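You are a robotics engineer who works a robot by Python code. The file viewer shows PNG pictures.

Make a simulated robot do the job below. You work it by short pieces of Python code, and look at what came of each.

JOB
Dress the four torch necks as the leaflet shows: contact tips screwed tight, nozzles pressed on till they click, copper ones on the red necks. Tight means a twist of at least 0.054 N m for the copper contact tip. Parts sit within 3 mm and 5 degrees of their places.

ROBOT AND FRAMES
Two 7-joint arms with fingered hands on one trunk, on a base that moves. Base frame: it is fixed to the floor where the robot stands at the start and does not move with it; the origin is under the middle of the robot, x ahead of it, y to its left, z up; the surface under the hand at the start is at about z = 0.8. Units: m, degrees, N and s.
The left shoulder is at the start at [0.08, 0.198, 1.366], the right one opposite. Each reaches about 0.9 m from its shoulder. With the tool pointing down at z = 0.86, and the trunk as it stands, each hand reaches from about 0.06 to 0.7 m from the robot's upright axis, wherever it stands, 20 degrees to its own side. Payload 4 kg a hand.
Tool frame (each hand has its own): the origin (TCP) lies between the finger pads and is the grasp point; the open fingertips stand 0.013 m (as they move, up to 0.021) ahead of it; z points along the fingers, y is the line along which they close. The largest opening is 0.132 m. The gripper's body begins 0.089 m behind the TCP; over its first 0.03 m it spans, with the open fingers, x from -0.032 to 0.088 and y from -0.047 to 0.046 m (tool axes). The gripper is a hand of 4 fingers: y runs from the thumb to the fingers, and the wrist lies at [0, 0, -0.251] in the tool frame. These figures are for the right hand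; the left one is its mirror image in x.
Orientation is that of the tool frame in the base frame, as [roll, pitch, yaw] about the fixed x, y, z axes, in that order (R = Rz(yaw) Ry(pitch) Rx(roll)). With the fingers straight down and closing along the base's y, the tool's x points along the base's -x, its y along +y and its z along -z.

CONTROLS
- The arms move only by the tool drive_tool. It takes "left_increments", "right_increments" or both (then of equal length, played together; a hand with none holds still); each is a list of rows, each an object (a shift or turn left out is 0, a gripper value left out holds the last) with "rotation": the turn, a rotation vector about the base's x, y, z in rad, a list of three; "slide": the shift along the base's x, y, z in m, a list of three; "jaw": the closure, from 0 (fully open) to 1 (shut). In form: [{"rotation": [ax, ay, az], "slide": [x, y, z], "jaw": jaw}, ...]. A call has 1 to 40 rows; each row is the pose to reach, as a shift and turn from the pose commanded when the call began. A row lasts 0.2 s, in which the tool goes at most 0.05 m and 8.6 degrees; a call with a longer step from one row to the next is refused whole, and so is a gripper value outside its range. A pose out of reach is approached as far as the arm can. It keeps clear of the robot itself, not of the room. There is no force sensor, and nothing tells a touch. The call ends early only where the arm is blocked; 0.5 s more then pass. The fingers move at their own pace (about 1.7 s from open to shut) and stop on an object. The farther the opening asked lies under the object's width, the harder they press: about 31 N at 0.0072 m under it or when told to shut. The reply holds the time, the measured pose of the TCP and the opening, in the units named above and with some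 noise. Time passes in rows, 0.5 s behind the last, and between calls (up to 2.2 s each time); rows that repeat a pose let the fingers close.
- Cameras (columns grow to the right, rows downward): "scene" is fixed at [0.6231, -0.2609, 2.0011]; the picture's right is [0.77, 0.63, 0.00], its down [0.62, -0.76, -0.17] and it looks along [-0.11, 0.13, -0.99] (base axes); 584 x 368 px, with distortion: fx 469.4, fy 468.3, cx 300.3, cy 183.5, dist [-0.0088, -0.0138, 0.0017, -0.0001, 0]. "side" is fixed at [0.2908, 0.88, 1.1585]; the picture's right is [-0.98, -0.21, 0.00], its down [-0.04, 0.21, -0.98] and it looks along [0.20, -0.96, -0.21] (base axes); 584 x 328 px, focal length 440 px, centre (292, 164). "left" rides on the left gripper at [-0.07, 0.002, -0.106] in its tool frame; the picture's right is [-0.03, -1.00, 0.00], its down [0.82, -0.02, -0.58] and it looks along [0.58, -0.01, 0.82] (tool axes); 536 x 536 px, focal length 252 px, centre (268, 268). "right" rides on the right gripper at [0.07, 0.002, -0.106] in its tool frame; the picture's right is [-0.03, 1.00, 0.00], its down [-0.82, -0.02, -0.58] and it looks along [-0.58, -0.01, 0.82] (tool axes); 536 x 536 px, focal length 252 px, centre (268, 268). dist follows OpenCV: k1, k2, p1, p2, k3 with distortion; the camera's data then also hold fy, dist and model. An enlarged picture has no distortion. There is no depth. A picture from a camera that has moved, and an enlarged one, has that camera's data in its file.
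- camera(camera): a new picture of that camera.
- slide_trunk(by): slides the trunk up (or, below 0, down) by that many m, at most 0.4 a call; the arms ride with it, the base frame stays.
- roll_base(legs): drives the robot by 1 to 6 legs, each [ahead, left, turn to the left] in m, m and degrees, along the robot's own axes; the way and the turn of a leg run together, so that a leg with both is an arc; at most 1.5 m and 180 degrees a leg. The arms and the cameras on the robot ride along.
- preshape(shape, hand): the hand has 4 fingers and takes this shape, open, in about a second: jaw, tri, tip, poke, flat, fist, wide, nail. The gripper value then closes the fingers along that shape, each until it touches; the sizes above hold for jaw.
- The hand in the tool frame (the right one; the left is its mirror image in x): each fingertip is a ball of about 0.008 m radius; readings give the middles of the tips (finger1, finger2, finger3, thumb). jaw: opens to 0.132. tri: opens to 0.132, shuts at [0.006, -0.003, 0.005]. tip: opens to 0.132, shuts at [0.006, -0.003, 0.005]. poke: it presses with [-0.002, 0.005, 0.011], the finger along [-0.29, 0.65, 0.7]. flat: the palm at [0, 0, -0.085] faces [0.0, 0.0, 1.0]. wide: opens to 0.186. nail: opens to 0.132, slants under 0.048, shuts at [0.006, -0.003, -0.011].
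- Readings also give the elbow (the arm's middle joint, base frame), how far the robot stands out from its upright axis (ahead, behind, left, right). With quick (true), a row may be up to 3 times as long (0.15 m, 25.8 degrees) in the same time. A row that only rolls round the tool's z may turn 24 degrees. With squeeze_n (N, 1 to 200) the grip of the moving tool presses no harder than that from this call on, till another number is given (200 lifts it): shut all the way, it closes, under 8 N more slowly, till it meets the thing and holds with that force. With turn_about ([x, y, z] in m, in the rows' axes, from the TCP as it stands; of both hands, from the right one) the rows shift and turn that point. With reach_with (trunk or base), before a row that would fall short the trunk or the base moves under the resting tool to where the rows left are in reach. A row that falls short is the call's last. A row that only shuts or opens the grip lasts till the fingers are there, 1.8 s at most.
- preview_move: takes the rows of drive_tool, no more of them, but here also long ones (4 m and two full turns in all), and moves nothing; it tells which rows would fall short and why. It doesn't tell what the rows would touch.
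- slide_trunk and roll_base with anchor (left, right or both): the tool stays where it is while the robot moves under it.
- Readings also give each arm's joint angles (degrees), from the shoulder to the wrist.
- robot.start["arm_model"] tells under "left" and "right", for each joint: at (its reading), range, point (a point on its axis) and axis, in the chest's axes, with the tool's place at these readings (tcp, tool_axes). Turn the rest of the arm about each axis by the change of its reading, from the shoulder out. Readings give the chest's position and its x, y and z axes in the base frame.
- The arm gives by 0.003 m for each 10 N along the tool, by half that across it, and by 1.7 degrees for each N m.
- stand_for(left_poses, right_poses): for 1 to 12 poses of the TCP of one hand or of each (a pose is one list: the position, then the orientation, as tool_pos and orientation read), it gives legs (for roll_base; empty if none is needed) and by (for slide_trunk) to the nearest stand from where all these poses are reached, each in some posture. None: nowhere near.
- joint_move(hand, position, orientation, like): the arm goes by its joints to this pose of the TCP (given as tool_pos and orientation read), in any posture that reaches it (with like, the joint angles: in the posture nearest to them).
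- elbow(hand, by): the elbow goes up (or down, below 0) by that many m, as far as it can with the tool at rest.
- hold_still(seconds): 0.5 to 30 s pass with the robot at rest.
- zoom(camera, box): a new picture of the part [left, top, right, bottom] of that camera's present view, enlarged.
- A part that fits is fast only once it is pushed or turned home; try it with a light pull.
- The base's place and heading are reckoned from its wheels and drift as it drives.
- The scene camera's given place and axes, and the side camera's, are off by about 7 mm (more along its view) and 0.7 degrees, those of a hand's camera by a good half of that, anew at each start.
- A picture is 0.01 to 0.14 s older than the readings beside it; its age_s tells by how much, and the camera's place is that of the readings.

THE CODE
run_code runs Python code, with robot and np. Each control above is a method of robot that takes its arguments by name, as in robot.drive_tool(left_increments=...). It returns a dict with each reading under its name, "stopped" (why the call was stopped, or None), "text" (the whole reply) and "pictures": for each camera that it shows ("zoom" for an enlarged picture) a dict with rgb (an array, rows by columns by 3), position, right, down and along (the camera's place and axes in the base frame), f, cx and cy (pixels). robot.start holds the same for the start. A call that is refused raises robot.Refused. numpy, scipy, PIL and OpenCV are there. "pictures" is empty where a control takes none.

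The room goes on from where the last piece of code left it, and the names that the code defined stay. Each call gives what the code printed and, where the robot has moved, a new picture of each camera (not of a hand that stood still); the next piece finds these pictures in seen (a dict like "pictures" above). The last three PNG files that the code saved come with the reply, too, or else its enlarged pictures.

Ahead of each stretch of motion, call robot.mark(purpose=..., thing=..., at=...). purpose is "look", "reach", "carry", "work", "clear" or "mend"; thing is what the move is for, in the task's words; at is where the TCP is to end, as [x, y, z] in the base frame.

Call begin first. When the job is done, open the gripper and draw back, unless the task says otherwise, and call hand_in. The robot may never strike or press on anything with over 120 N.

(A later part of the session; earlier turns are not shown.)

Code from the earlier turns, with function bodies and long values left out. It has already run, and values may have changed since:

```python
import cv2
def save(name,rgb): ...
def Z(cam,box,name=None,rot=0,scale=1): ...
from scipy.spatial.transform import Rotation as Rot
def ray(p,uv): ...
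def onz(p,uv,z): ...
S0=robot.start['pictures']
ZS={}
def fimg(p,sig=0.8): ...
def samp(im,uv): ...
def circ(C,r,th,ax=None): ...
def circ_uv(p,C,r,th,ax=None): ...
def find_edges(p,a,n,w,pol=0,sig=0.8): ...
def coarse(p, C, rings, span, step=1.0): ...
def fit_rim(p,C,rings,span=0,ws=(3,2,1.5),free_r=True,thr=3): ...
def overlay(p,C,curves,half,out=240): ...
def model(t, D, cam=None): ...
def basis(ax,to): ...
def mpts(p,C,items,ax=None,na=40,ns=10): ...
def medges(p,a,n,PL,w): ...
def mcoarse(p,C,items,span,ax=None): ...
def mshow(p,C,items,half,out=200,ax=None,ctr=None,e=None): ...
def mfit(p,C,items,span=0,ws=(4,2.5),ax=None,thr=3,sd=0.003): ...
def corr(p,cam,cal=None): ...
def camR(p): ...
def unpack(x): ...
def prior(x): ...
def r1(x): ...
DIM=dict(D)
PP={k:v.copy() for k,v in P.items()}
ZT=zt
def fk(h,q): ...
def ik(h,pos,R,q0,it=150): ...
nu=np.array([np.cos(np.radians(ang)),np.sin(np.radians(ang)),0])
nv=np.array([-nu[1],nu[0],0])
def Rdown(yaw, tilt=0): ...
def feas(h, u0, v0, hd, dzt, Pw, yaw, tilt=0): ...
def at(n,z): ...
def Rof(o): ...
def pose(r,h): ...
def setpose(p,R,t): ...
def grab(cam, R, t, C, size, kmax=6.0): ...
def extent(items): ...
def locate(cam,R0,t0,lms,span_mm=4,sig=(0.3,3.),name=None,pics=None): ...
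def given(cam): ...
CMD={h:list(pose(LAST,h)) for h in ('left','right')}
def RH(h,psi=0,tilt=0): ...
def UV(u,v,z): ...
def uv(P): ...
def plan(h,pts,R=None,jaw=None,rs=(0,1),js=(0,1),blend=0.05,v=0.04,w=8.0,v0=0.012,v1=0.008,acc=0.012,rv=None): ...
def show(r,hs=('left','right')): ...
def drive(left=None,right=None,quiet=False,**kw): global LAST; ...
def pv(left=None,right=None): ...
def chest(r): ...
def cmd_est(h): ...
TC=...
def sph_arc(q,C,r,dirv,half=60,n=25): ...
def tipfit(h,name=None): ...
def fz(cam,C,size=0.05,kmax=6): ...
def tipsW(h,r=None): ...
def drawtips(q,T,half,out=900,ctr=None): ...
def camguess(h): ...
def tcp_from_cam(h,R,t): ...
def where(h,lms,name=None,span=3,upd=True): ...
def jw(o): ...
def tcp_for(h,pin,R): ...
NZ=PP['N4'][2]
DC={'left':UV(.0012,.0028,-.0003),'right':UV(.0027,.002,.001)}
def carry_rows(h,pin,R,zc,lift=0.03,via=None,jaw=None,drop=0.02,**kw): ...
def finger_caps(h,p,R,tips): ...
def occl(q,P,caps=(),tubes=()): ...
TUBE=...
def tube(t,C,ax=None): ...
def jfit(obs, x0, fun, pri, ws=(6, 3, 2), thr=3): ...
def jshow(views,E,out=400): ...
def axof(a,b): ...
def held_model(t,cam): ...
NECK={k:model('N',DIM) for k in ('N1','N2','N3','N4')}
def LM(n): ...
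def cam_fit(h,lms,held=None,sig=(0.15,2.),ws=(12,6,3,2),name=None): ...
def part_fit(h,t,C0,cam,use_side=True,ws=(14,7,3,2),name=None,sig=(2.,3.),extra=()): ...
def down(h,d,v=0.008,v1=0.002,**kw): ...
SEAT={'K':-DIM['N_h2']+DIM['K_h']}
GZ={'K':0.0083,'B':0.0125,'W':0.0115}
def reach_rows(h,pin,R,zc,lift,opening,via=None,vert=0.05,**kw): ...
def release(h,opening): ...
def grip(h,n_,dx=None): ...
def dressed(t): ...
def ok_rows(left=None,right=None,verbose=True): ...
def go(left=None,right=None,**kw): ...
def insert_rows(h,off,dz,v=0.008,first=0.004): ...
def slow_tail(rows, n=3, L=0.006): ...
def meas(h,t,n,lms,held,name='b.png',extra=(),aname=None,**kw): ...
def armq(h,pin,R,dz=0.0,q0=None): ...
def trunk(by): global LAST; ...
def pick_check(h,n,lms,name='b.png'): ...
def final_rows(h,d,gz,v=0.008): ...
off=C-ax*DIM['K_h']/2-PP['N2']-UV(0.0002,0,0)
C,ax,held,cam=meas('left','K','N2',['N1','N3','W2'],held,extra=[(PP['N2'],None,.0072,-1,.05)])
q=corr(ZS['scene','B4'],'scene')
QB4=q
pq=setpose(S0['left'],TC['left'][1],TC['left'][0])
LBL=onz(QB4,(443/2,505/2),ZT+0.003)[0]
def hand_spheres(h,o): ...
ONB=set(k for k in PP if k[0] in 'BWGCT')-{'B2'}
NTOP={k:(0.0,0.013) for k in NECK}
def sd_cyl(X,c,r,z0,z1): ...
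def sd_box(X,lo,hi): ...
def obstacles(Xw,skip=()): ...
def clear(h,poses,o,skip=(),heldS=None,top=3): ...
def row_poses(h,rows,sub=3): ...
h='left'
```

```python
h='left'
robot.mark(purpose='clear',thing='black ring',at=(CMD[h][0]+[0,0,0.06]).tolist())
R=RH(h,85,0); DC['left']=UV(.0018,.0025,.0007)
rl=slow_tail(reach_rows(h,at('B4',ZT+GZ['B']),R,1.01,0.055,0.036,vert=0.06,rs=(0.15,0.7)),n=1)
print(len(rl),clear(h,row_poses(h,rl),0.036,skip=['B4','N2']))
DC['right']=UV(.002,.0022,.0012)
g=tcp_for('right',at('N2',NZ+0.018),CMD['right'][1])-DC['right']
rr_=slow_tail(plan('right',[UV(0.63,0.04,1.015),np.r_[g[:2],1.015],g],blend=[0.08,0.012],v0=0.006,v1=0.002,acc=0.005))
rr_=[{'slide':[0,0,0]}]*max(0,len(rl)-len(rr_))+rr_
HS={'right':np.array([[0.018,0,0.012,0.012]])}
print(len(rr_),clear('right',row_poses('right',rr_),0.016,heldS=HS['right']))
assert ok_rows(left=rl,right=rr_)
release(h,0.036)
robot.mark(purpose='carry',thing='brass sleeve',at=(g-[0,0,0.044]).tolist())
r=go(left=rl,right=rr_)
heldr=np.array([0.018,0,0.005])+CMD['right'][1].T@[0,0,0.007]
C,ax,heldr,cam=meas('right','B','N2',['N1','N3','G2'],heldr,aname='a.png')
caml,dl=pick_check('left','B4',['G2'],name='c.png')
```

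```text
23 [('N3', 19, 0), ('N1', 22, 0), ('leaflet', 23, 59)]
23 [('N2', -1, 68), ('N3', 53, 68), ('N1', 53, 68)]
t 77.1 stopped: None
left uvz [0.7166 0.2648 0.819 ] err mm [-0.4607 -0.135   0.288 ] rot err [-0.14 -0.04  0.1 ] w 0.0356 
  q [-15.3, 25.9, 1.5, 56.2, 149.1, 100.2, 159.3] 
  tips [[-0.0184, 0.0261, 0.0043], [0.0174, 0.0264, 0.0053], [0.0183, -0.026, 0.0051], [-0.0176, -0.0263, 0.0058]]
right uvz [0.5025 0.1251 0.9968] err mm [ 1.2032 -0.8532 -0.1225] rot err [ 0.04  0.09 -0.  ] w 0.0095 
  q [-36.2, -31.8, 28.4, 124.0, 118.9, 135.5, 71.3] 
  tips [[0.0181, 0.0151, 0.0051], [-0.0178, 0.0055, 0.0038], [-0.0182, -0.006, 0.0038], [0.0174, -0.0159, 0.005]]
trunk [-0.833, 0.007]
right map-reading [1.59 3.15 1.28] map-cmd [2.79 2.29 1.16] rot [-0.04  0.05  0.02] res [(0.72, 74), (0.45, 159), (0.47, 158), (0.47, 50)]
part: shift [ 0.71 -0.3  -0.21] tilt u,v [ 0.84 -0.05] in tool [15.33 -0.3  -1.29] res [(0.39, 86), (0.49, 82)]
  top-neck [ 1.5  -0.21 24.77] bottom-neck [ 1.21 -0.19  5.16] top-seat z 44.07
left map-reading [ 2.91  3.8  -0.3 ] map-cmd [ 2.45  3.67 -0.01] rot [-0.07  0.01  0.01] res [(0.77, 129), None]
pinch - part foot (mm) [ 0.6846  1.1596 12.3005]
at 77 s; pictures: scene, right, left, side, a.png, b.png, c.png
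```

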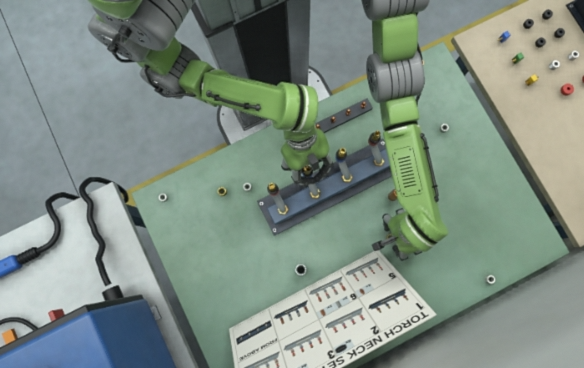

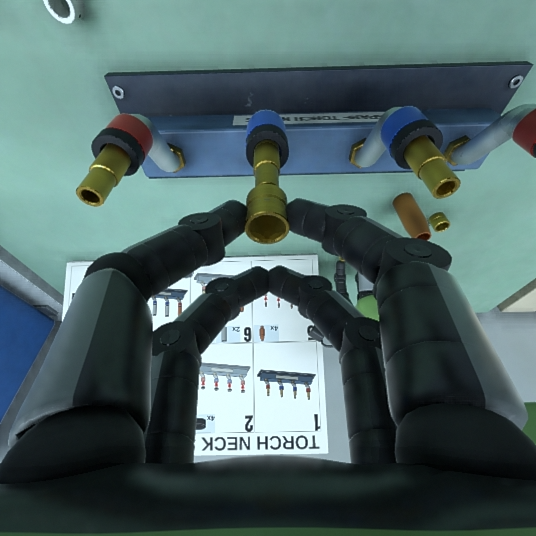

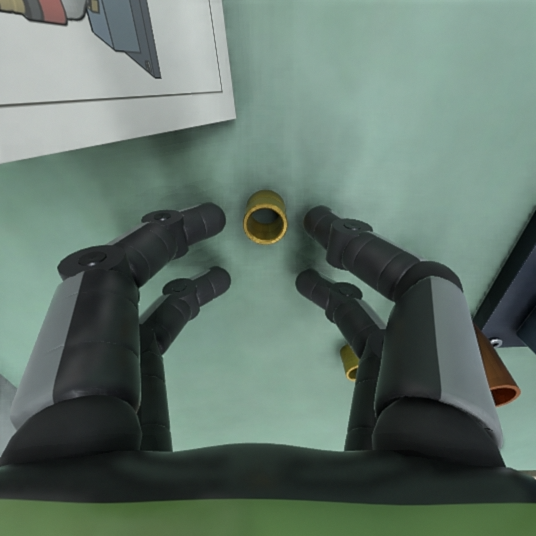

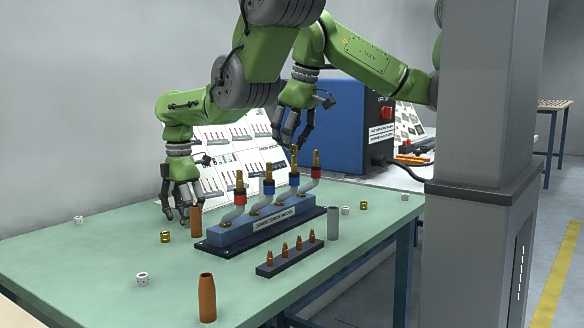

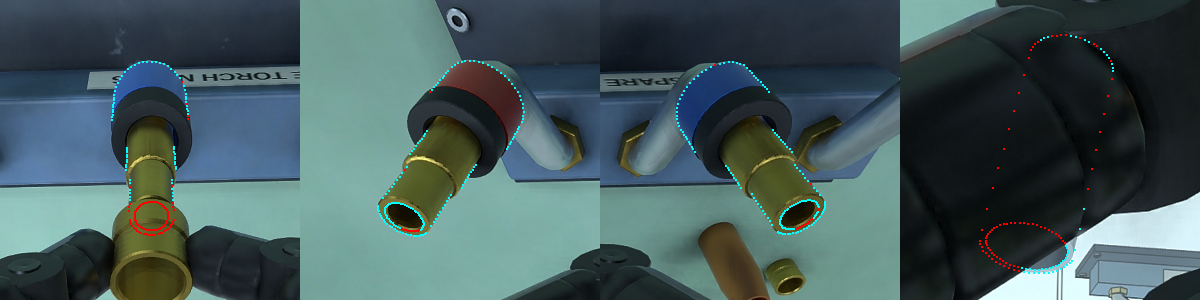

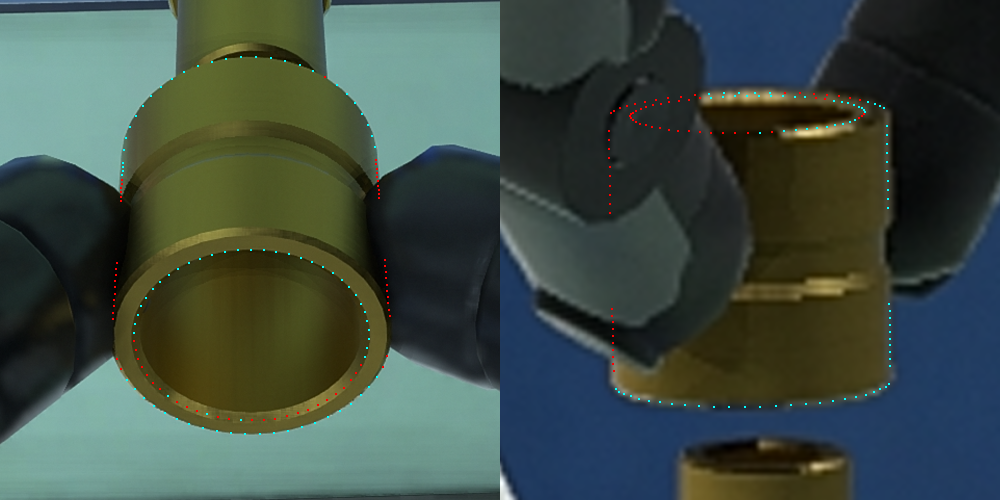

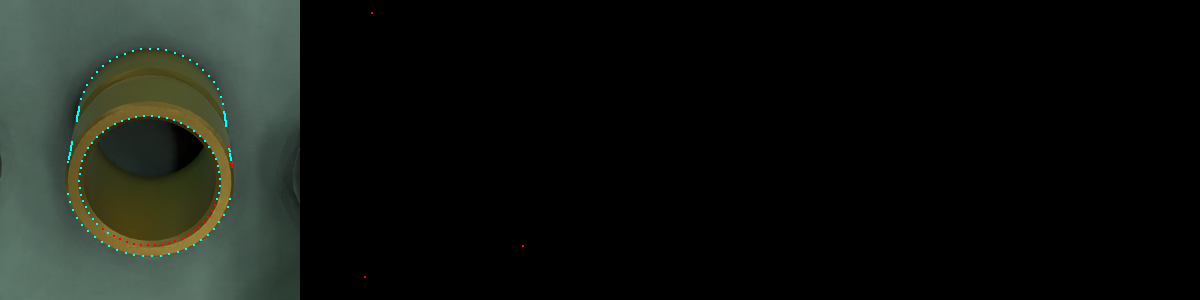

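```python
def insert(h,t,n,C,ax,press=0.0006,bias=(0.0003,0),**kw):
    hh=DIM[TUBE[t][2]]; off=C-ax*hh*0.75-PP[n]-UV(bias[0],bias[1],0)
    return go(**{h:insert_rows(h,off,NZ+SEAT[t]-C[2]-press,first=0.002,**kw)})
r=insert('right','B','N2',C,ax)
C,ax,heldr,cam=meas('right','B','N2',['N1','N3'],heldr,extra=[(PP['N2'],None,.0062,-1,.05)])
q=fz('side',at('N2',NZ-0.03)); save('a.png',cv2.resize(q['rgb'],None,fx=2,fy=2,interpolation=cv2.INTER_CUBIC))
for psi in (-40,-20,0,20):
    print(psi,[(t,clear('right',[(tcp_for('right',at('B1',ZT+0.013),RH('right',psi,t)),RH('right',psi,t))],[0.034,0.0],skip=['B1'],top=1)[0][:2],armq('right',at('B1',ZT+0.013),RH('right',psi,t))[1].round(0).tolist()) for t in (0,10)])
```

```text
t 79.2 stopped: None
right uvz [0.5001 0.1259 0.9539] err mm [-0.2494 -0.2987  1.6468] rot err [0.04 0.09 0.2 ] w 0.0087 
  q [-36.6, -30.1, 19.9, 123.1, 127.3, 122.8, 81.3] 
  tips [[0.0177, 0.0149, 0.0055], [-0.0178, 0.0055, 0.0038], [-0.0182, -0.006, 0.0038], [0.0174, -0.0159, 0.005]]
trunk [-0.833, 0.007]
right map-reading [2.   2.27 1.73] map-cmd [1.75 1.97 3.38] rot [ 0.02 -0.11  0.18] res [(0.68, 142), (0.3, 103), (0.47, 114)]
part: shift [-0.12  0.74  0.06] tilt u,v [0.56 0.98] in tool [15.43  0.44 -1.38] res [(0.58, 72), (0.32, 74)]
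  top-neck [ -0.65   0.4  -17.6 ] bottom-neck [ -0.84   0.07 -37.21] top-seat z 1.7
-40 [(0, ('W2', 19), [26.0, -39.0, 27.0, 99.0, 147.0, 105.0, 71.0]), (10, ('W2', 16), [22.0, -45.0, 25.0, 105.0, 151.0, 89.0, 82.0])]
-20 [(0, ('W2', 13), [25.0, -39.0, 28.0, 98.0, 147.0, 105.0, 52.0]), (10, ('W2', 13), [26.0, -45.0, 25.0, 105.0, 155.0, 88.0, 58.0])]
0 [(0, ('W2', 15), [23.0, -40.0, 29.0, 98.0, 147.0, 105.0, 34.0]), (10, ('W2', 17), [29.0, -46.0, 27.0, 103.0, 159.0, 89.0, 34.0])]
20 [(0, ('W2', 3), [21.0, -41.0, 30.0, 97.0, 147.0, 104.0, 16.0]), (10, ('W2', 7), [32.0, -45.0, 28.0, 102.0, 160.0, 93.0, 9.0])]
at 79 s; pictures: scene, right, side, b.png, a.png
```

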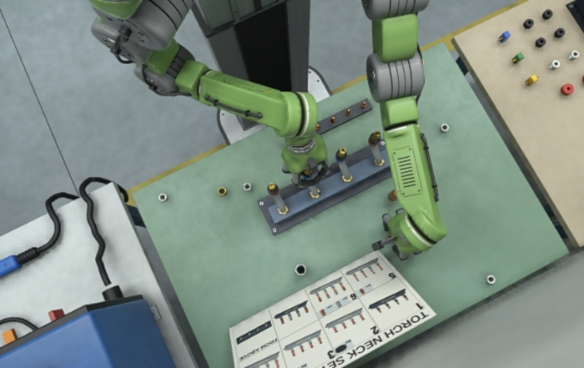

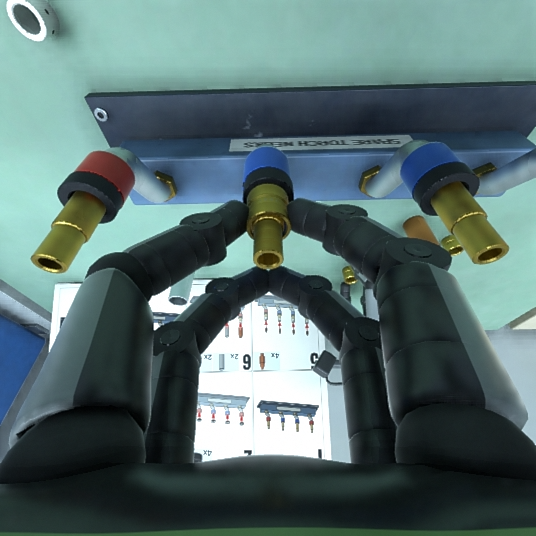

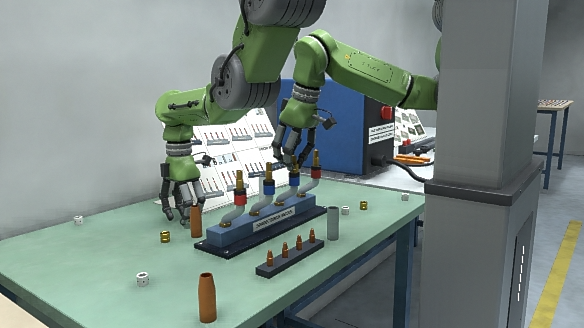

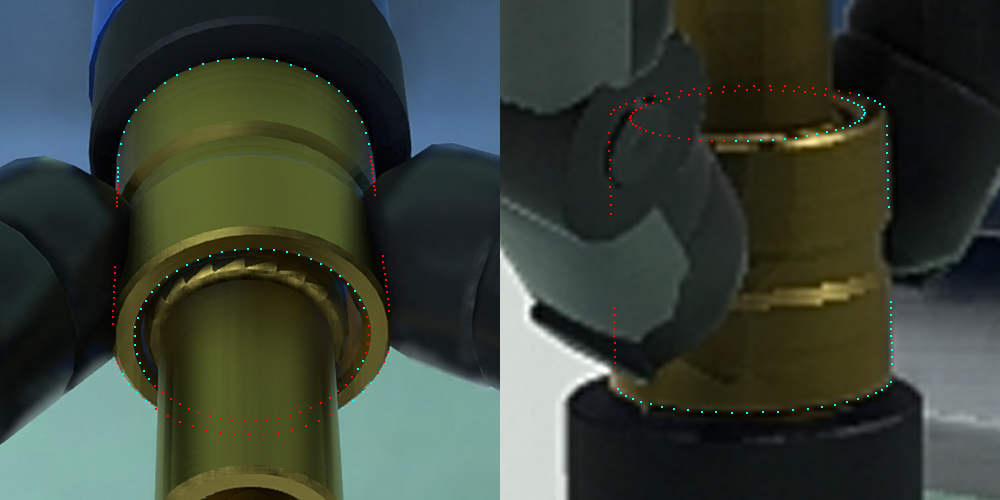

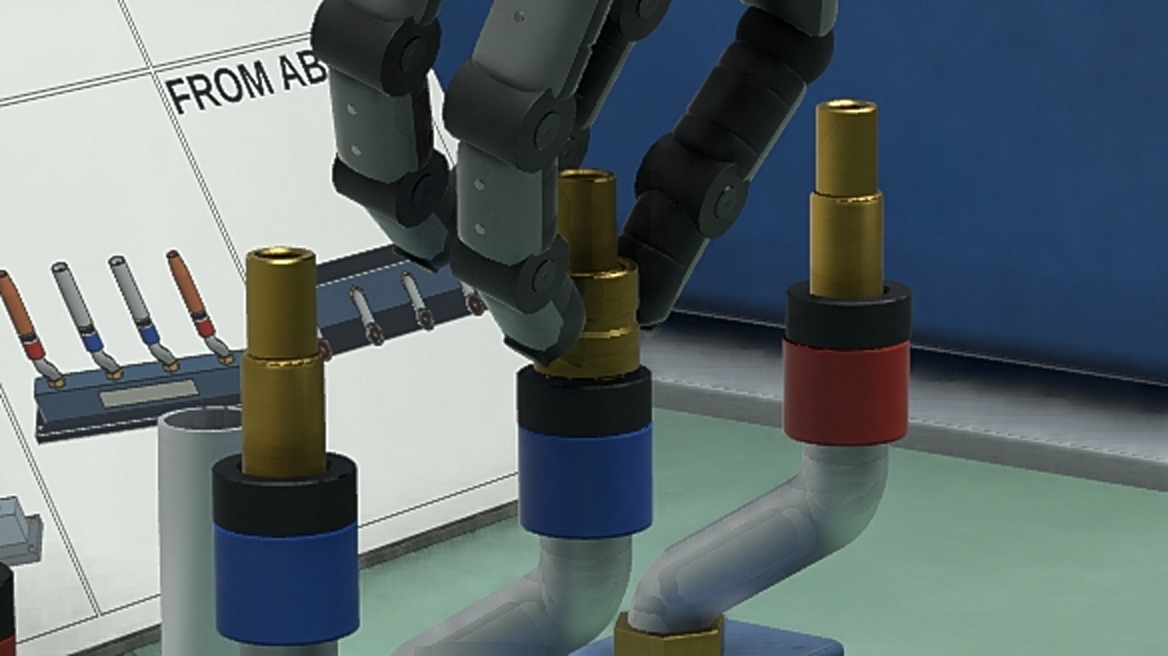

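```python
h='right'; NECK['N2']=dressed('B'); NTOP['N2']=(0,0.010)
for psi,t in ((0,10),(0,5),(0,0),(-20,5),(-40,5),(-60,0)):
    R=RH(h,psi,t); g=tcp_for(h,at('B1',ZT+0.013),R)-DC[h]; p0=CMD[h][0]
    rows=plan(h,[np.r_[p0[:2],1.012],UV(0.52,-0.03,1.012),UV(0.47,-0.08,0.92),np.r_[g[:2],0.875],g],R,rs=(0.1,0.7),blend=[0.015,0.04,0.04,0.02],v0=0.008,v1=0.002,acc=0.005)
    print(psi,t,len(rows),ok_rows(right=rows),clear(h,row_poses(h,rows),0.036,skip=['B1']))
```

```text
PREVIEW: right hand would fall short: row 12, 13, 14, 15, 16, 17, 18 (row 12: the arm would meet the robot's body; short by 0.027 m and 0.0 degrees; no clear posture reaches the last pose from here; it does with the base 0.1 m ahead and 0.0 to the left; it does with the tool turned by [-13.0, 6.0, -3.0] degrees about the base axes; with reach_with the robot looks for a place from which the rows are in reach)
0 10 18 False [('N2', 7, 0), ('W2', 17, 53), ('N1', 24, 21)]
PREVIEW: right hand would fall short: row 13, 14, 15, 16, 17, 18 (row 13: the arm would meet the robot's body; short by 0.019 m and 0.0 degrees; no clear posture reaches the last pose from here; it does with the base 0.071 m ahead and 0.071 to the left; it does with the tool turned by [-14.0, 6.0, -1.0] degrees about the base axes; with reach_with the robot looks for a place from which the rows are in reach)
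0 5 18 False [('N2', 7, 0), ('W2', 16, 53), ('N1', 25, 21)]
0 0 18 True [('N2', 7, 0), ('W2', 15, 53), ('N1', 26, 21)]
PREVIEW: right hand would fall short: row 13, 14, 15, 16, 17, 18 (row 13: the arm would meet the robot's body; short by 0.02 m and 0.0 degrees; no clear posture reaches the last pose from here; it does with the base 0.071 m ahead and 0.071 to the left; it does with the tool turned by [-11.0, 10.0, -1.0] degrees about the base axes; with reach_with the robot looks for a place from which the rows are in reach)
-20 5 18 False [('N2', 7, 0), ('W2', 13, 53), ('N1', 25, 16)]
PREVIEW: right hand would fall short: row 13, 14, 15, 16, 17, 18 (row 13: the arm would meet the robot's body; short by 0.02 m and 0.0 degrees; no clear posture reaches the last pose from here; it does with the base 0.071 m ahead and 0.071 to the left; it does with the tool turned by [-6.0, 14.0, -1.0] degrees about the base axes; with reach_with the robot looks for a place from which the rows are in reach)
-40 5 18 False [('N2', 7, 0), ('W2', 17, 53), ('N1', 25, 16)]
-60 0 19 True [('N2', 7, 0), ('N1', 25, 16), ('N3', 28, 0)]
at 79 s; pictures: scene, side
```

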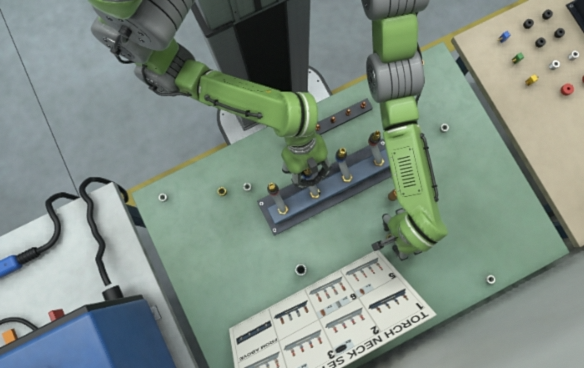

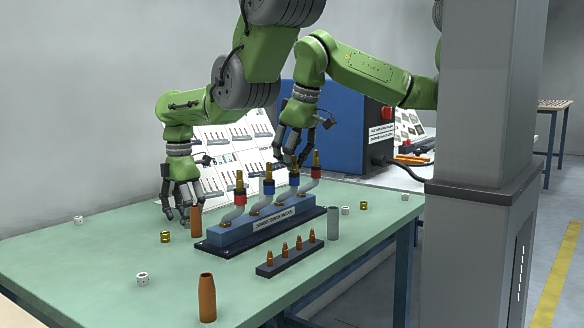

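```python
h='right'
R=RH(h,0,-4); g=tcp_for(h,at('B1',ZT+0.013),R)-DC[h]; p0=CMD[h][0]
rr_=slow_tail(plan(h,[np.r_[p0[:2],1.008],UV(0.535,-0.01,1.008),UV(0.49,-0.08,0.92),np.r_[g[:2],0.87],g],R,rs=(0.15,0.75),blend=[0.012,0.04,0.04,0.02],v0=0.008,v1=0.002,acc=0.005),n=1)
print(len(rr_),ok_rows(right=rr_),clear(h,row_poses(h,rr_),0.036,skip=['B1']))
caml,dl=pick_check('left','B4',[],name=None)
s=UV(-dl[0],-dl[1],0.5)/1e3
robot.mark(purpose='reach',thing='brass sleeve',at=(CMD['left'][0]+s).tolist())
drive(left=[{'slide':s.tolist()}],right=[{'jaw':jw(0.036)}],quiet=True)
grip('left',10); ONB.discard('B4')
R=RH('left',0,0); rl=slow_tail(carry_rows('left',at('N3',NZ+0.018),R,1.008,lift=0.09,drop=0.015))
HS['left']=np.array([[-0.018,0,0.010,0.010]])
print(len(rl),clear('left',row_poses('left',rl),0.016,heldS=HS['left']))
robot.mark(purpose='carry',thing='brass sleeve',at=tcp_for('left',at('N3',NZ-0.025),R).tolist())
r=go(left=rl,right=rr_)
heldl=np.array([-0.018,0,-0.002])
C,ax,heldl,cam=meas('left','B','N3',['N2','N4'],heldl)
camr,dr=pick_check('right','B1',['W2'],name='c.png')
q=fz('side',at('N2',NZ-0.03)); save('a.png',cv2.resize(q['rgb'],None,fx=2,fy=2,interpolation=cv2.INTER_CUBIC))
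```

```text
19 True [('N2', 7, 0), ('W2', 14, 56), ('N1', 22, 16)]
left map-reading [ 2.81  3.83 -1.49] map-cmd [ 2.26  3.66 -1.2 ] rot [-0.02  0.02  0.02] res [(0.34, 139)]
pinch - part foot (mm) [ 0.4969  1.146  11.1194]
t 81.4 stopped: None
left uvz [0.7181 0.2642 0.8185] err mm [ 1.4952  0.4712 -0.712 ] rot err [-0.14 -0.04  0.1 ] w 0.0119 
  q [-15.4, 25.8, 1.5, 56.3, 149.1, 100.4, 159.4] 
  tips [[-0.0178, 0.0199, 0.0058], [0.0177, 0.0101, 0.0057], [0.0183, -0.0103, 0.0058], [-0.0175, -0.016, 0.0059]]
trunk [-0.833, 0.007]
22 [('N3', 3, 65), ('leaflet', 22, 0), ('C1', 27, 0)]
t 86.1 stopped: None
left uvz [0.5041 0.2155 0.9926] err mm [ 0.3734 -0.2533  0.2217] rot err [0.35 0.28 0.3 ] w 0.0101 
  q [-34.9, -30.2, 55.1, 91.1, 111.6, 157.8, 56.6] 
  tips [[-0.0177, 0.0156, 0.0047], [0.0186, 0.0049, 0.0042], [0.018, -0.006, 0.0035], [-0.019, -0.0156, 0.0049]]
right uvz [ 0.432  -0.0822  0.8169] err mm [ 0.4899  0.6332 -0.0442] rot err [ 0.27 -0.12  0.18] w 0.0362 
  q [22.0, -32.2, 19.4, 101.3, 141.8, 112.8, 30.9] 
  tips [[0.0172, 0.0261, 0.0047], [-0.0182, 0.026, 0.0054], [-0.0177, -0.0268, 0.0061], [0.0191, -0.0259, 0.0043]]
trunk [-0.833, 0.007]
left map-reading [0.94 2.04 1.23] map-cmd [1.31 1.79 1.45] rot [-0.19 -0.03 -0.05] res [(0.45, 91), (0.66, 149), (0.56, 171)]
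part: shift [ 0.27 -0.5   0.73] tilt u,v [ 0.61 -0.31] in tool [-17.73   0.5   -2.74] res [(0.46, 85), (0.39, 92)]
  top-neck [-0.21 -1.32 26.55] bottom-neck [-0.41 -1.22  6.94] top-seat z 45.85
right map-reading [1.23 1.77 0.5 ] map-cmd [1.72 2.4  0.46] rot [-0. -0. -0.] res [(0.51, 116), None]
pinch - part foot (mm) [-0.276   0.1641 12.2575]
at 86 s; pictures: scene, right, left, side, b.png, c.png, a.png
```

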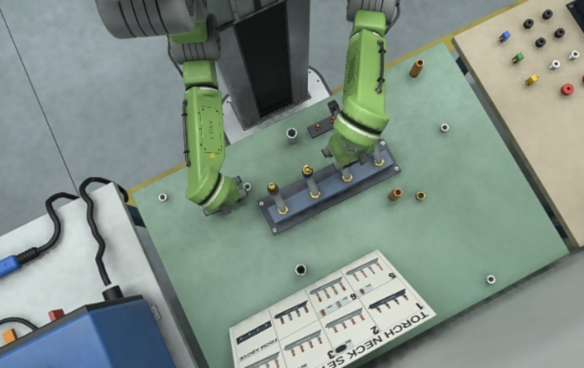

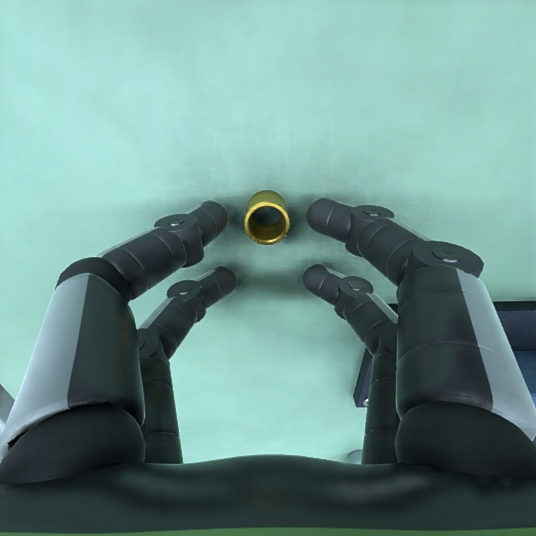

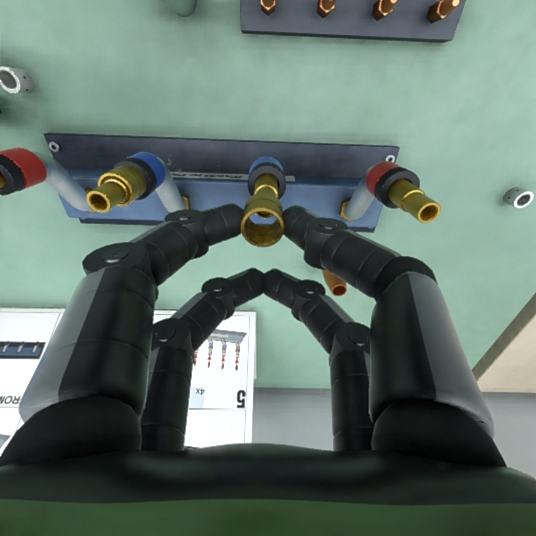

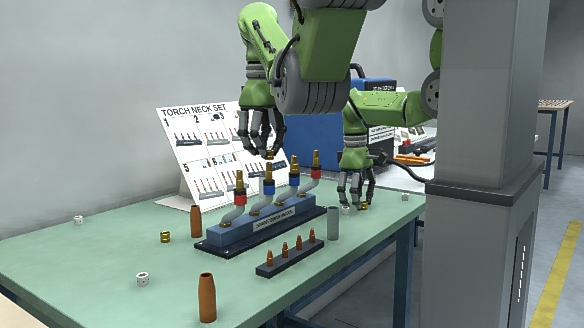

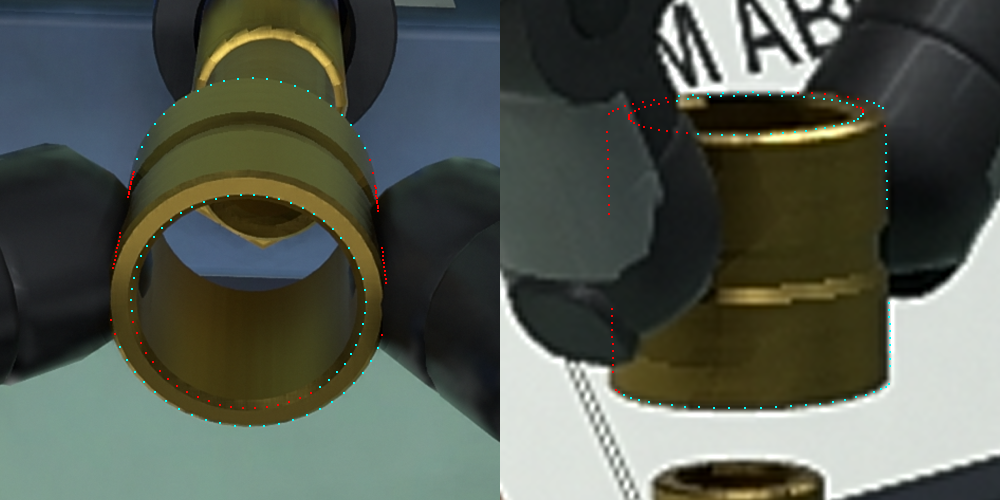

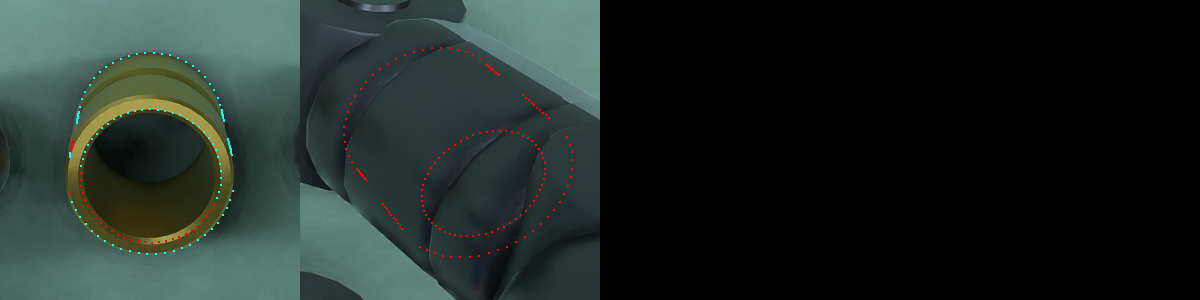

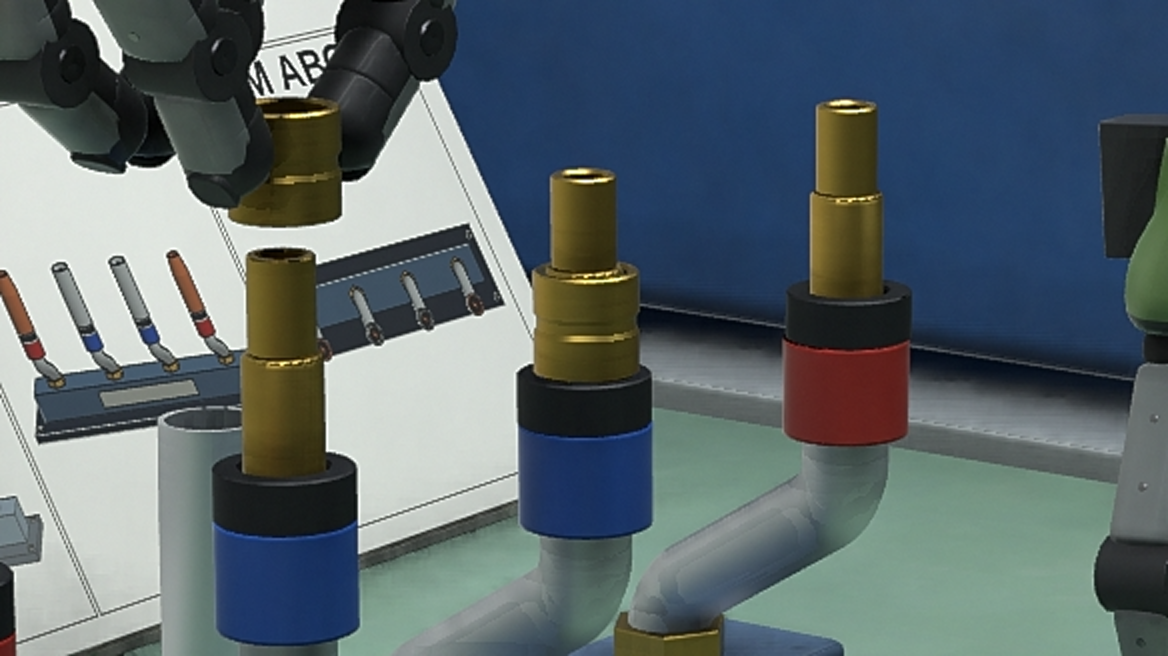

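```python
r=insert('left','B','N3',C,ax,press=0.0008)
C,ax,heldl,cam=meas('left','B','N3',['N2','N4'],heldl,extra=[(PP['N3'],None,.0062,-1,.05)])
camr,dr=pick_check('right','B1',[],name=None)
```

```text
t 88.2 stopped: None
left uvz [0.5053 0.2166 0.9469] err mm [ 0.9986 -0.4634  1.1744] rot err [-0.09  0.04 -0.3 ] w 0.0103 
  q [-34.6, -25.6, 42.1, 94.1, 123.6, 143.4, 67.7] 
  tips [[-0.0177, 0.0156, 0.0047], [0.0186, 0.0049, 0.0042], [0.018, -0.006, 0.0035], [-0.0181, -0.0136, 0.0054]]
trunk [-0.835, 0.005]
left map-reading [0.15 2.25 1.45] map-cmd [1.15 1.79 2.63] rot [-0.1   0.1  -0.04] res [(0.61, 138), (0.51, 138), (0.53, 170)]
part: shift [ 0.02 -0.14  0.42] tilt u,v [ 0.09 -0.05] in tool [-17.71   0.64  -3.16] res [(0.49, 64), (0.25, 55)]
  top-neck [  0.3   -0.04 -18.6 ] bottom-neck [  0.26  -0.02 -38.21] top-seat z 0.71
right map-reading [1.36 1.73 0.28] map-cmd [1.67 2.5  0.44] rot [-0.02 -0.   -0.  ] res [(0.52, 116)]
pinch - part foot (mm) [-0.3324  0.2321 12.2644]
at 88 s; pictures: scene, left, side, b.png
```

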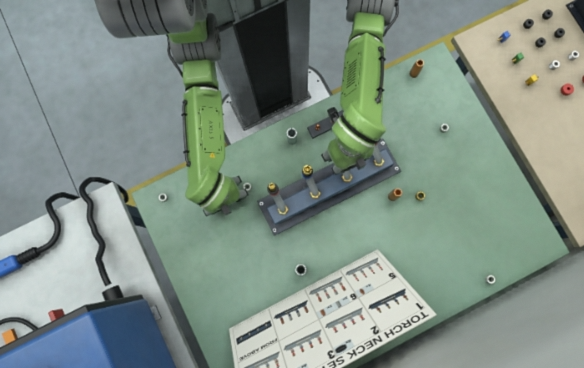

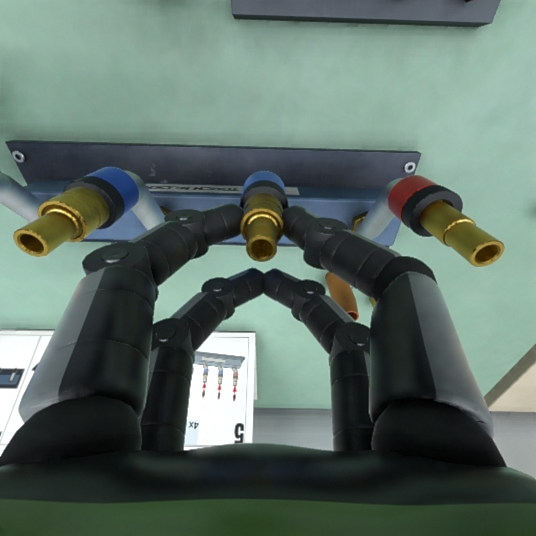

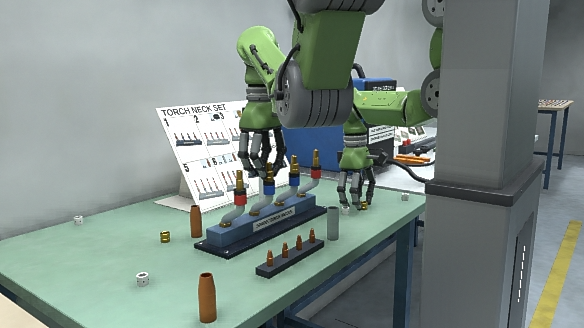

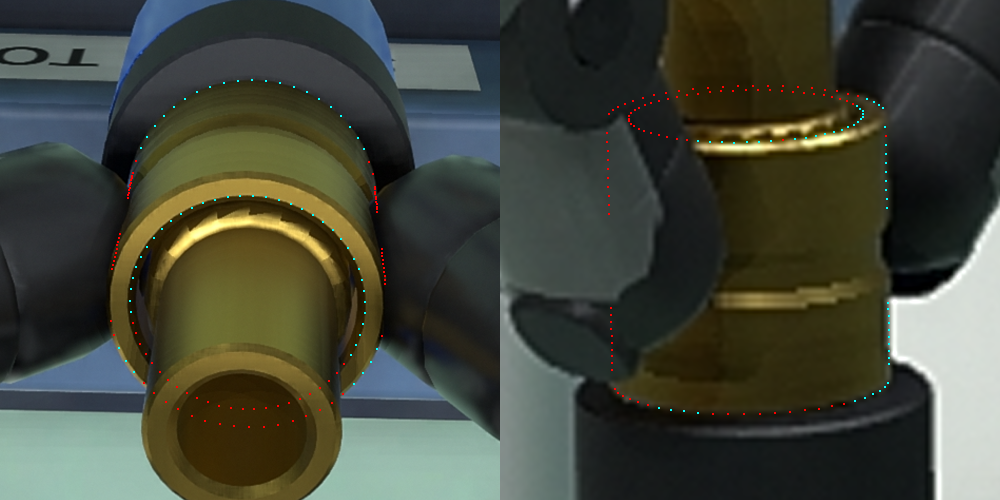

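```python
NECK['N3']=dressed('B'); NTOP['N3']=(0,0.010)
robot.mark(purpose='reach',thing='brass sleeve',at=CMD['right'][0].tolist())
r=drive(left=[{'jaw':jw(0.036)}],right=[{'jaw':1.0}],squeeze_n=10); ONB.discard('B1')
h='left'; R=RH(h,40,8)
rl=slow_tail(reach_rows(h,at('B3',ZT+GZ['B']),R,1.01,0.045,0.036,vert=0.07,rs=(0.15,0.7)),n=1)
print(len(rl),clear(h,row_poses(h,rl),0.036,skip=['B3']))
h='right'; R=CMD[h][1]; g=tcp_for(h,at('N1',NZ+0.018),R)-DC[h]; p0=CMD[h][0]
rr_=slow_tail(plan(h,[np.r_[p0[:2],0.87],UV(0.49,-0.08,0.92),UV(0.535,-0.03,1.008),np.r_[g[:2],1.008],g],blend=[0.02,0.04,0.03,0.01],v0=0.006,v1=0.002,acc=0.005))
print(len(rr_),clear(h,row_poses(h,rr_),0.016,heldS=np.array([[0.018,0,0.010,0.010]])))
robot.mark(purpose='carry',thing='brass sleeve',at=(g-[0,0,0.044]).tolist())
r=go(left=rl,right=rr_)
heldr=np.array([0.018,0,0.005])+CMD['right'][1].T@[0,0,0.007]
C,ax,heldr,cam=meas('right','B','N1',['N2','W2'],heldr)
caml,dl=pick_check('left','B3',['C1','W4'],name='c.png')
```

```text
t 89.9 stopped: None
left uvz [0.5043 0.2165 0.9461] err mm [-0.077  -0.5179  0.3744] rot err [-0.   0.  -0.2] w 0.0368 
  q [-34.6, -25.6, 41.9, 94.1, 123.8, 143.1, 68.0] 
  tips [[-0.0185, 0.0263, 0.0043], [0.0181, 0.0254, 0.005], [0.0185, -0.0248, 0.0054], [-0.0187, -0.0266, 0.0055]]
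right uvz [ 0.4319 -0.0821  0.8169] err mm [ 0.4482  0.724  -0.0442] rot err [ 0.27 -0.12  0.28] w 0.0103 
  q [22.0, -32.0, 19.2, 101.1, 142.0, 112.4, 31.1] 
  tips [[0.0181, 0.0187, 0.0049], [-0.0185, 0.006, 0.0063], [-0.0183, -0.0091, 0.0051], [0.018, -0.0166, 0.0062]]
trunk [-0.835, 0.005]
19 [('N3', 6, 0), ('N2', 25, 0), ('N4', 25, 0)]
18 [('N1', 3, 53), ('W2', 21, 0), ('bar', 32, 0)]
t 93.9 stopped: None
left uvz [0.6684 0.3775 0.8224] err mm [ 0.7875 -0.5562  1.2316] rot err [0.04 0.22 0.11] w 0.0368 
  q [-5.3, 1.1, 16.1, 72.2, 143.1, 101.1, 104.3] 
  tips [[-0.0185, 0.0263, 0.0043], [0.0181, 0.0254, 0.005], [0.0175, -0.0257, 0.0046], [-0.0187, -0.0266, 0.0055]]
right uvz [0.5044 0.0355 0.9909] err mm [ 0.5391 -0.2636  0.2895] rot err [-0.09  0.04  0.3 ] w 0.0096 
  q [-8.2, -40.0, 57.8, 96.0, 107.6, 162.7, 25.3] 
  tips [[0.0181, 0.0171, 0.0053], [-0.0175, 0.0047, 0.0051], [-0.018, -0.0069, 0.0049], [0.0187, -0.0138, 0.0051]]
trunk [-0.835, 0.005]
right map-reading [1.12 2.33 1.6 ] map-cmd [1.66 2.07 1.89] rot [ 0.02 -0.05  0.25] res [(0.72, 107), (0.74, 149), (0.59, 148)]
part: shift [0.83 1.06 0.65] tilt u,v [ 1.92 -0.97] in tool [17.7   1.06 -2.69] res [(0.46, 45), (0.44, 89)]
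  top-neck [ 0.5   0.91 26.34] bottom-neck [-0.16  1.24  6.74] top-seat z 45.64
left map-reading [0.75 4.01 0.47] map-cmd [1.54 3.45 1.7 ] rot [-0.15  0.09 -0.01] res [(0.75, 119), (0.13, 98), (0.91, 2)]
pinch - part foot (mm) [-0.2493  0.923  14.0183]
at 94 s; pictures: scene, right, left, side, b.png, c.png
```

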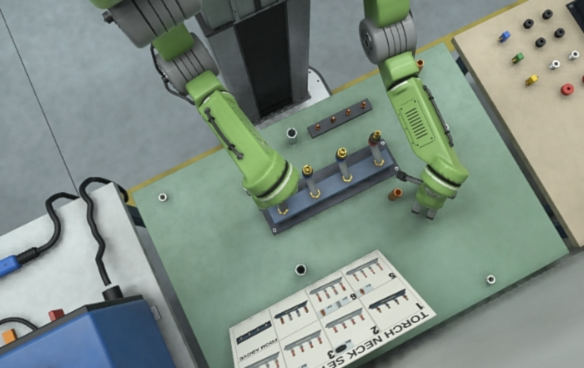

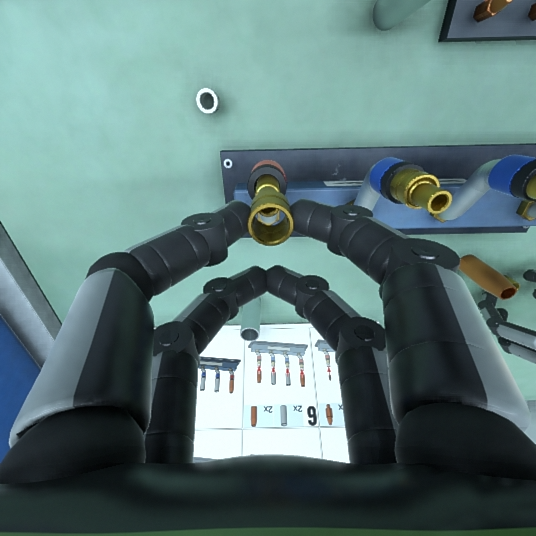

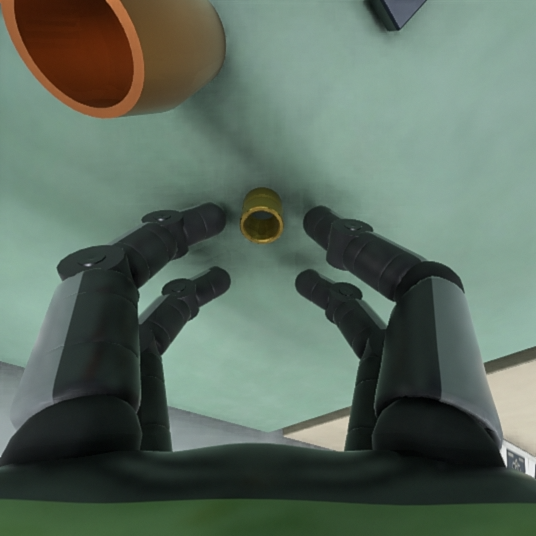

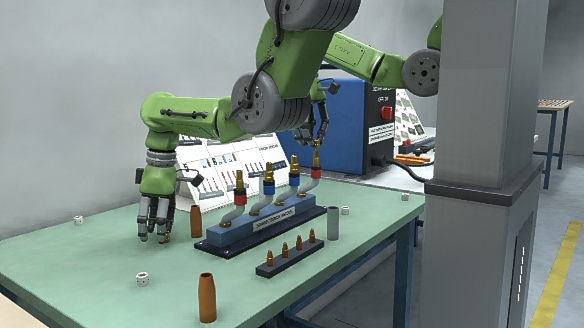

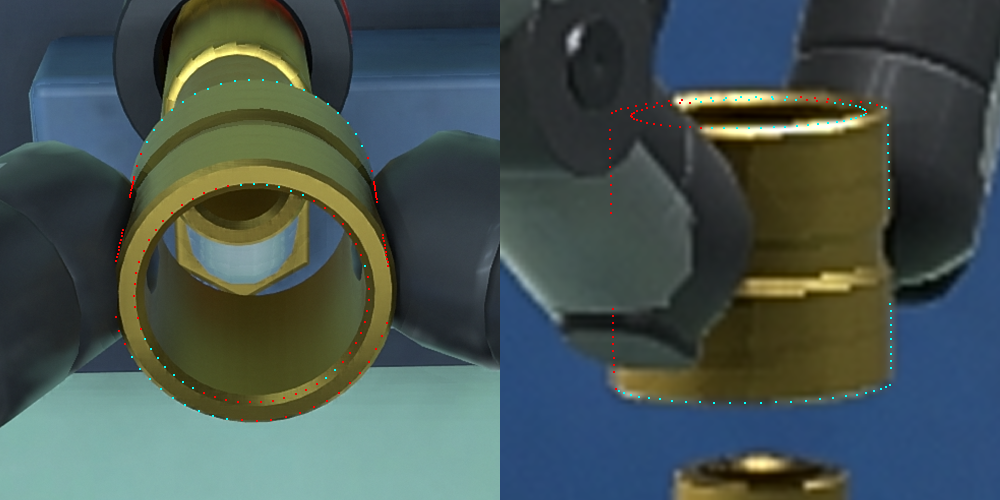

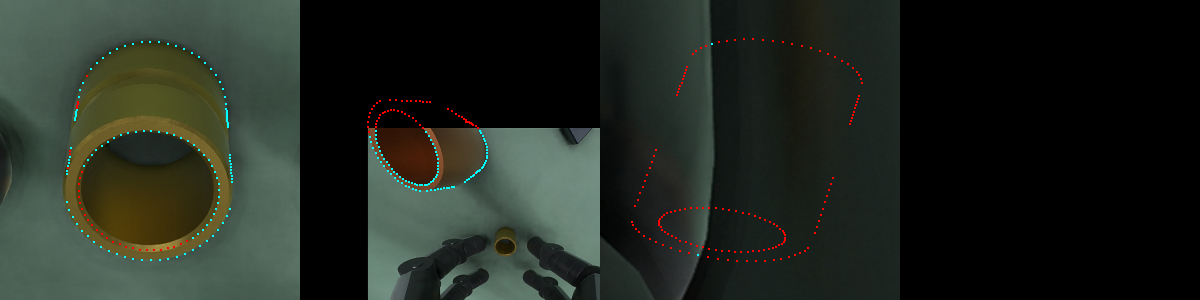

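```python
C,ax,heldr,cam=meas('right','B','N1',['N2','W2'],heldr+[0,0.0004,0],name='a.png',ws=(10,6,3,2))
r=insert('right','B','N1',C,ax,press=0.0008)
C,ax,heldr,cam=meas('right','B','N1',['N2','W2'],heldr,extra=[(PP['N1'],None,.0062,-1,.05)])
caml,dl=pick_check('left','B3',['C1'],name=None)
h='right'
for n in ('W2','W1'):
  for psi in (-60,-30,0,30,90):
    print(n,psi,[(t,clear(h,[(tcp_for(h,at(n,ZT+0.0115),RH(h,psi,t)),RH(h,psi,t))],[0.034,0.0],skip=[n],top=1)[0][:2],armq(h,at(n,ZT+0.0115),RH(h,psi,t))[1].round(0).astype(int).tolist()) for t in (-4,0,10)])
```

```text
right map-reading [1.1  2.31 1.63] map-cmd [1.64 2.04 1.92] rot [ 0.01 -0.04  0.25] res [(0.71, 108), (0.69, 149), (0.54, 148)]
part: shift [ 0.16 -0.29  0.02] tilt u,v [ 2.39 -0.71] in tool [17.55  1.17 -2.72] res [(0.44, 73), (0.52, 93)]
  top-neck [ 0.63  0.99 26.39] bottom-neck [-0.19  1.23  6.8 ] top-seat z 45.7
t 96.0 stopped: None
right uvz [0.5048 0.0353 0.946 ] err mm [0.6956 0.6717 1.8846] rot err [0.17 0.14 0.39] w 0.0096 
  q [-8.1, -35.5, 47.0, 96.7, 121.5, 146.7, 39.0] 
  tips [[0.0176, 0.0158, 0.0047], [-0.0175, 0.0047, 0.0051], [-0.018, -0.0069, 0.0049], [0.0187, -0.0138, 0.0051]]
trunk [-0.839, 0.001]
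right map-reading [0.7  2.22 1.15] map-cmd [1.4  2.89 3.03] rot [-0.08 -0.07  0.13] res [(0.77, 134), (0.57, 139), (1.2, 110)]
part: shift [-0.54 -0.07  0.61] tilt u,v [ 0.52 -0.07] in tool [18.13  1.11 -3.29] res [(0.43, 64), (0.66, 61)]
  top-neck [  0.14   0.54 -18.35] bottom-neck [ -0.04   0.56 -37.96] top-seat z 0.96
left map-reading [ 0.42  3.56 -0.2 ] map-cmd [1.44 3.22 1.03] rot [-0.2   0.05  0.03] res [(0.8, 124), (0.14, 98)]
pinch - part foot (mm) [-0.351   0.7086 13.3289]
W2 -60 [(-4, ('bar', 6), [13, -36, 25, 98, 148, 108, 103]), (0, ('bar', 6), [9, -38, 24, 100, 147, 104, 108]), (10, ('bar', 6), [-3, -32, 5, 114, 141, 99, 124])]
W2 -30 [(-4, ('bar', -11), [9, -35, 26, 95, 146, 110, 76]), (0, ('bar', -9), [7, -38, 26, 98, 147, 104, 81]), (10, ('bar', -2), [0, -44, 24, 103, 149, 89, 94])]
W2 0 [(-4, ('N1', -4), [4, -35, 28, 94, 144, 110, 51]), (0, ('bar', -3), [4, -38, 27, 97, 147, 104, 53]), (10, ('bar', 0), [5, -45, 25, 103, 156, 87, 59])]
W2 30 [(-4, ('bar', -7), [-1, -37, 29, 94, 143, 109, 26]), (0, ('bar', -7), [2, -40, 29, 96, 148, 103, 26]), (10, ('bar', -2), [10, -45, 27, 101, 160, 90, 22])]
W2 90 [(-4, ('N1', -6), [-7, -44, 32, 95, 145, 101, -24]), (0, ('N1', -3), [-1, -44, 32, 96, 149, 101, -30]), (10, ('bar', 4), [13, -43, 31, 96, 157, 104, -46])]
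W1 -60 [(-4, ('welder', 100), [63, -24, 28, 85, 143, 113, 50]), (0, ('welder', 115), [64, -27, 28, 88, 146, 107, 52]), (10, ('welder', 138), [64, -35, 26, 95, 153, 92, 58])]
W1 -30 [(-4, ('welder', 99), [60, -26, 29, 85, 142, 112, 24]), (0, ('welder', 113), [62, -29, 29, 88, 146, 107, 24]), (10, ('welder', 138), [68, -35, 28, 94, 158, 95, 23])]
W1 0 [(-4, ('welder', 109), [57, -29, 31, 85, 142, 109, -2]), (0, ('welder', 116), [60, -31, 31, 87, 146, 106, -4]), (10, ('welder', 123), [70, -33, 30, 91, 158, 101, -12])]
W1 30 [(-4, ('welder', 117), [56, -33, 33, 87, 143, 105, -28]), (0, ('welder', 118), [60, -33, 33, 87, 147, 105, -33]), (10, ('welder', 120), [70, -32, 32, 87, 155, 108, -45])]
W1 90 [(-4, ('welder', 142), [60, -40, 36, 89, 148, 97, -89]), (0, ('welder', 138), [62, -38, 37, 87, 148, 103, -94]), (10, ('welder', 117), [66, -32, 40, 78, 145, 117, -105])]
at 96 s; pictures: scene, right, side, a.png, b.png
```

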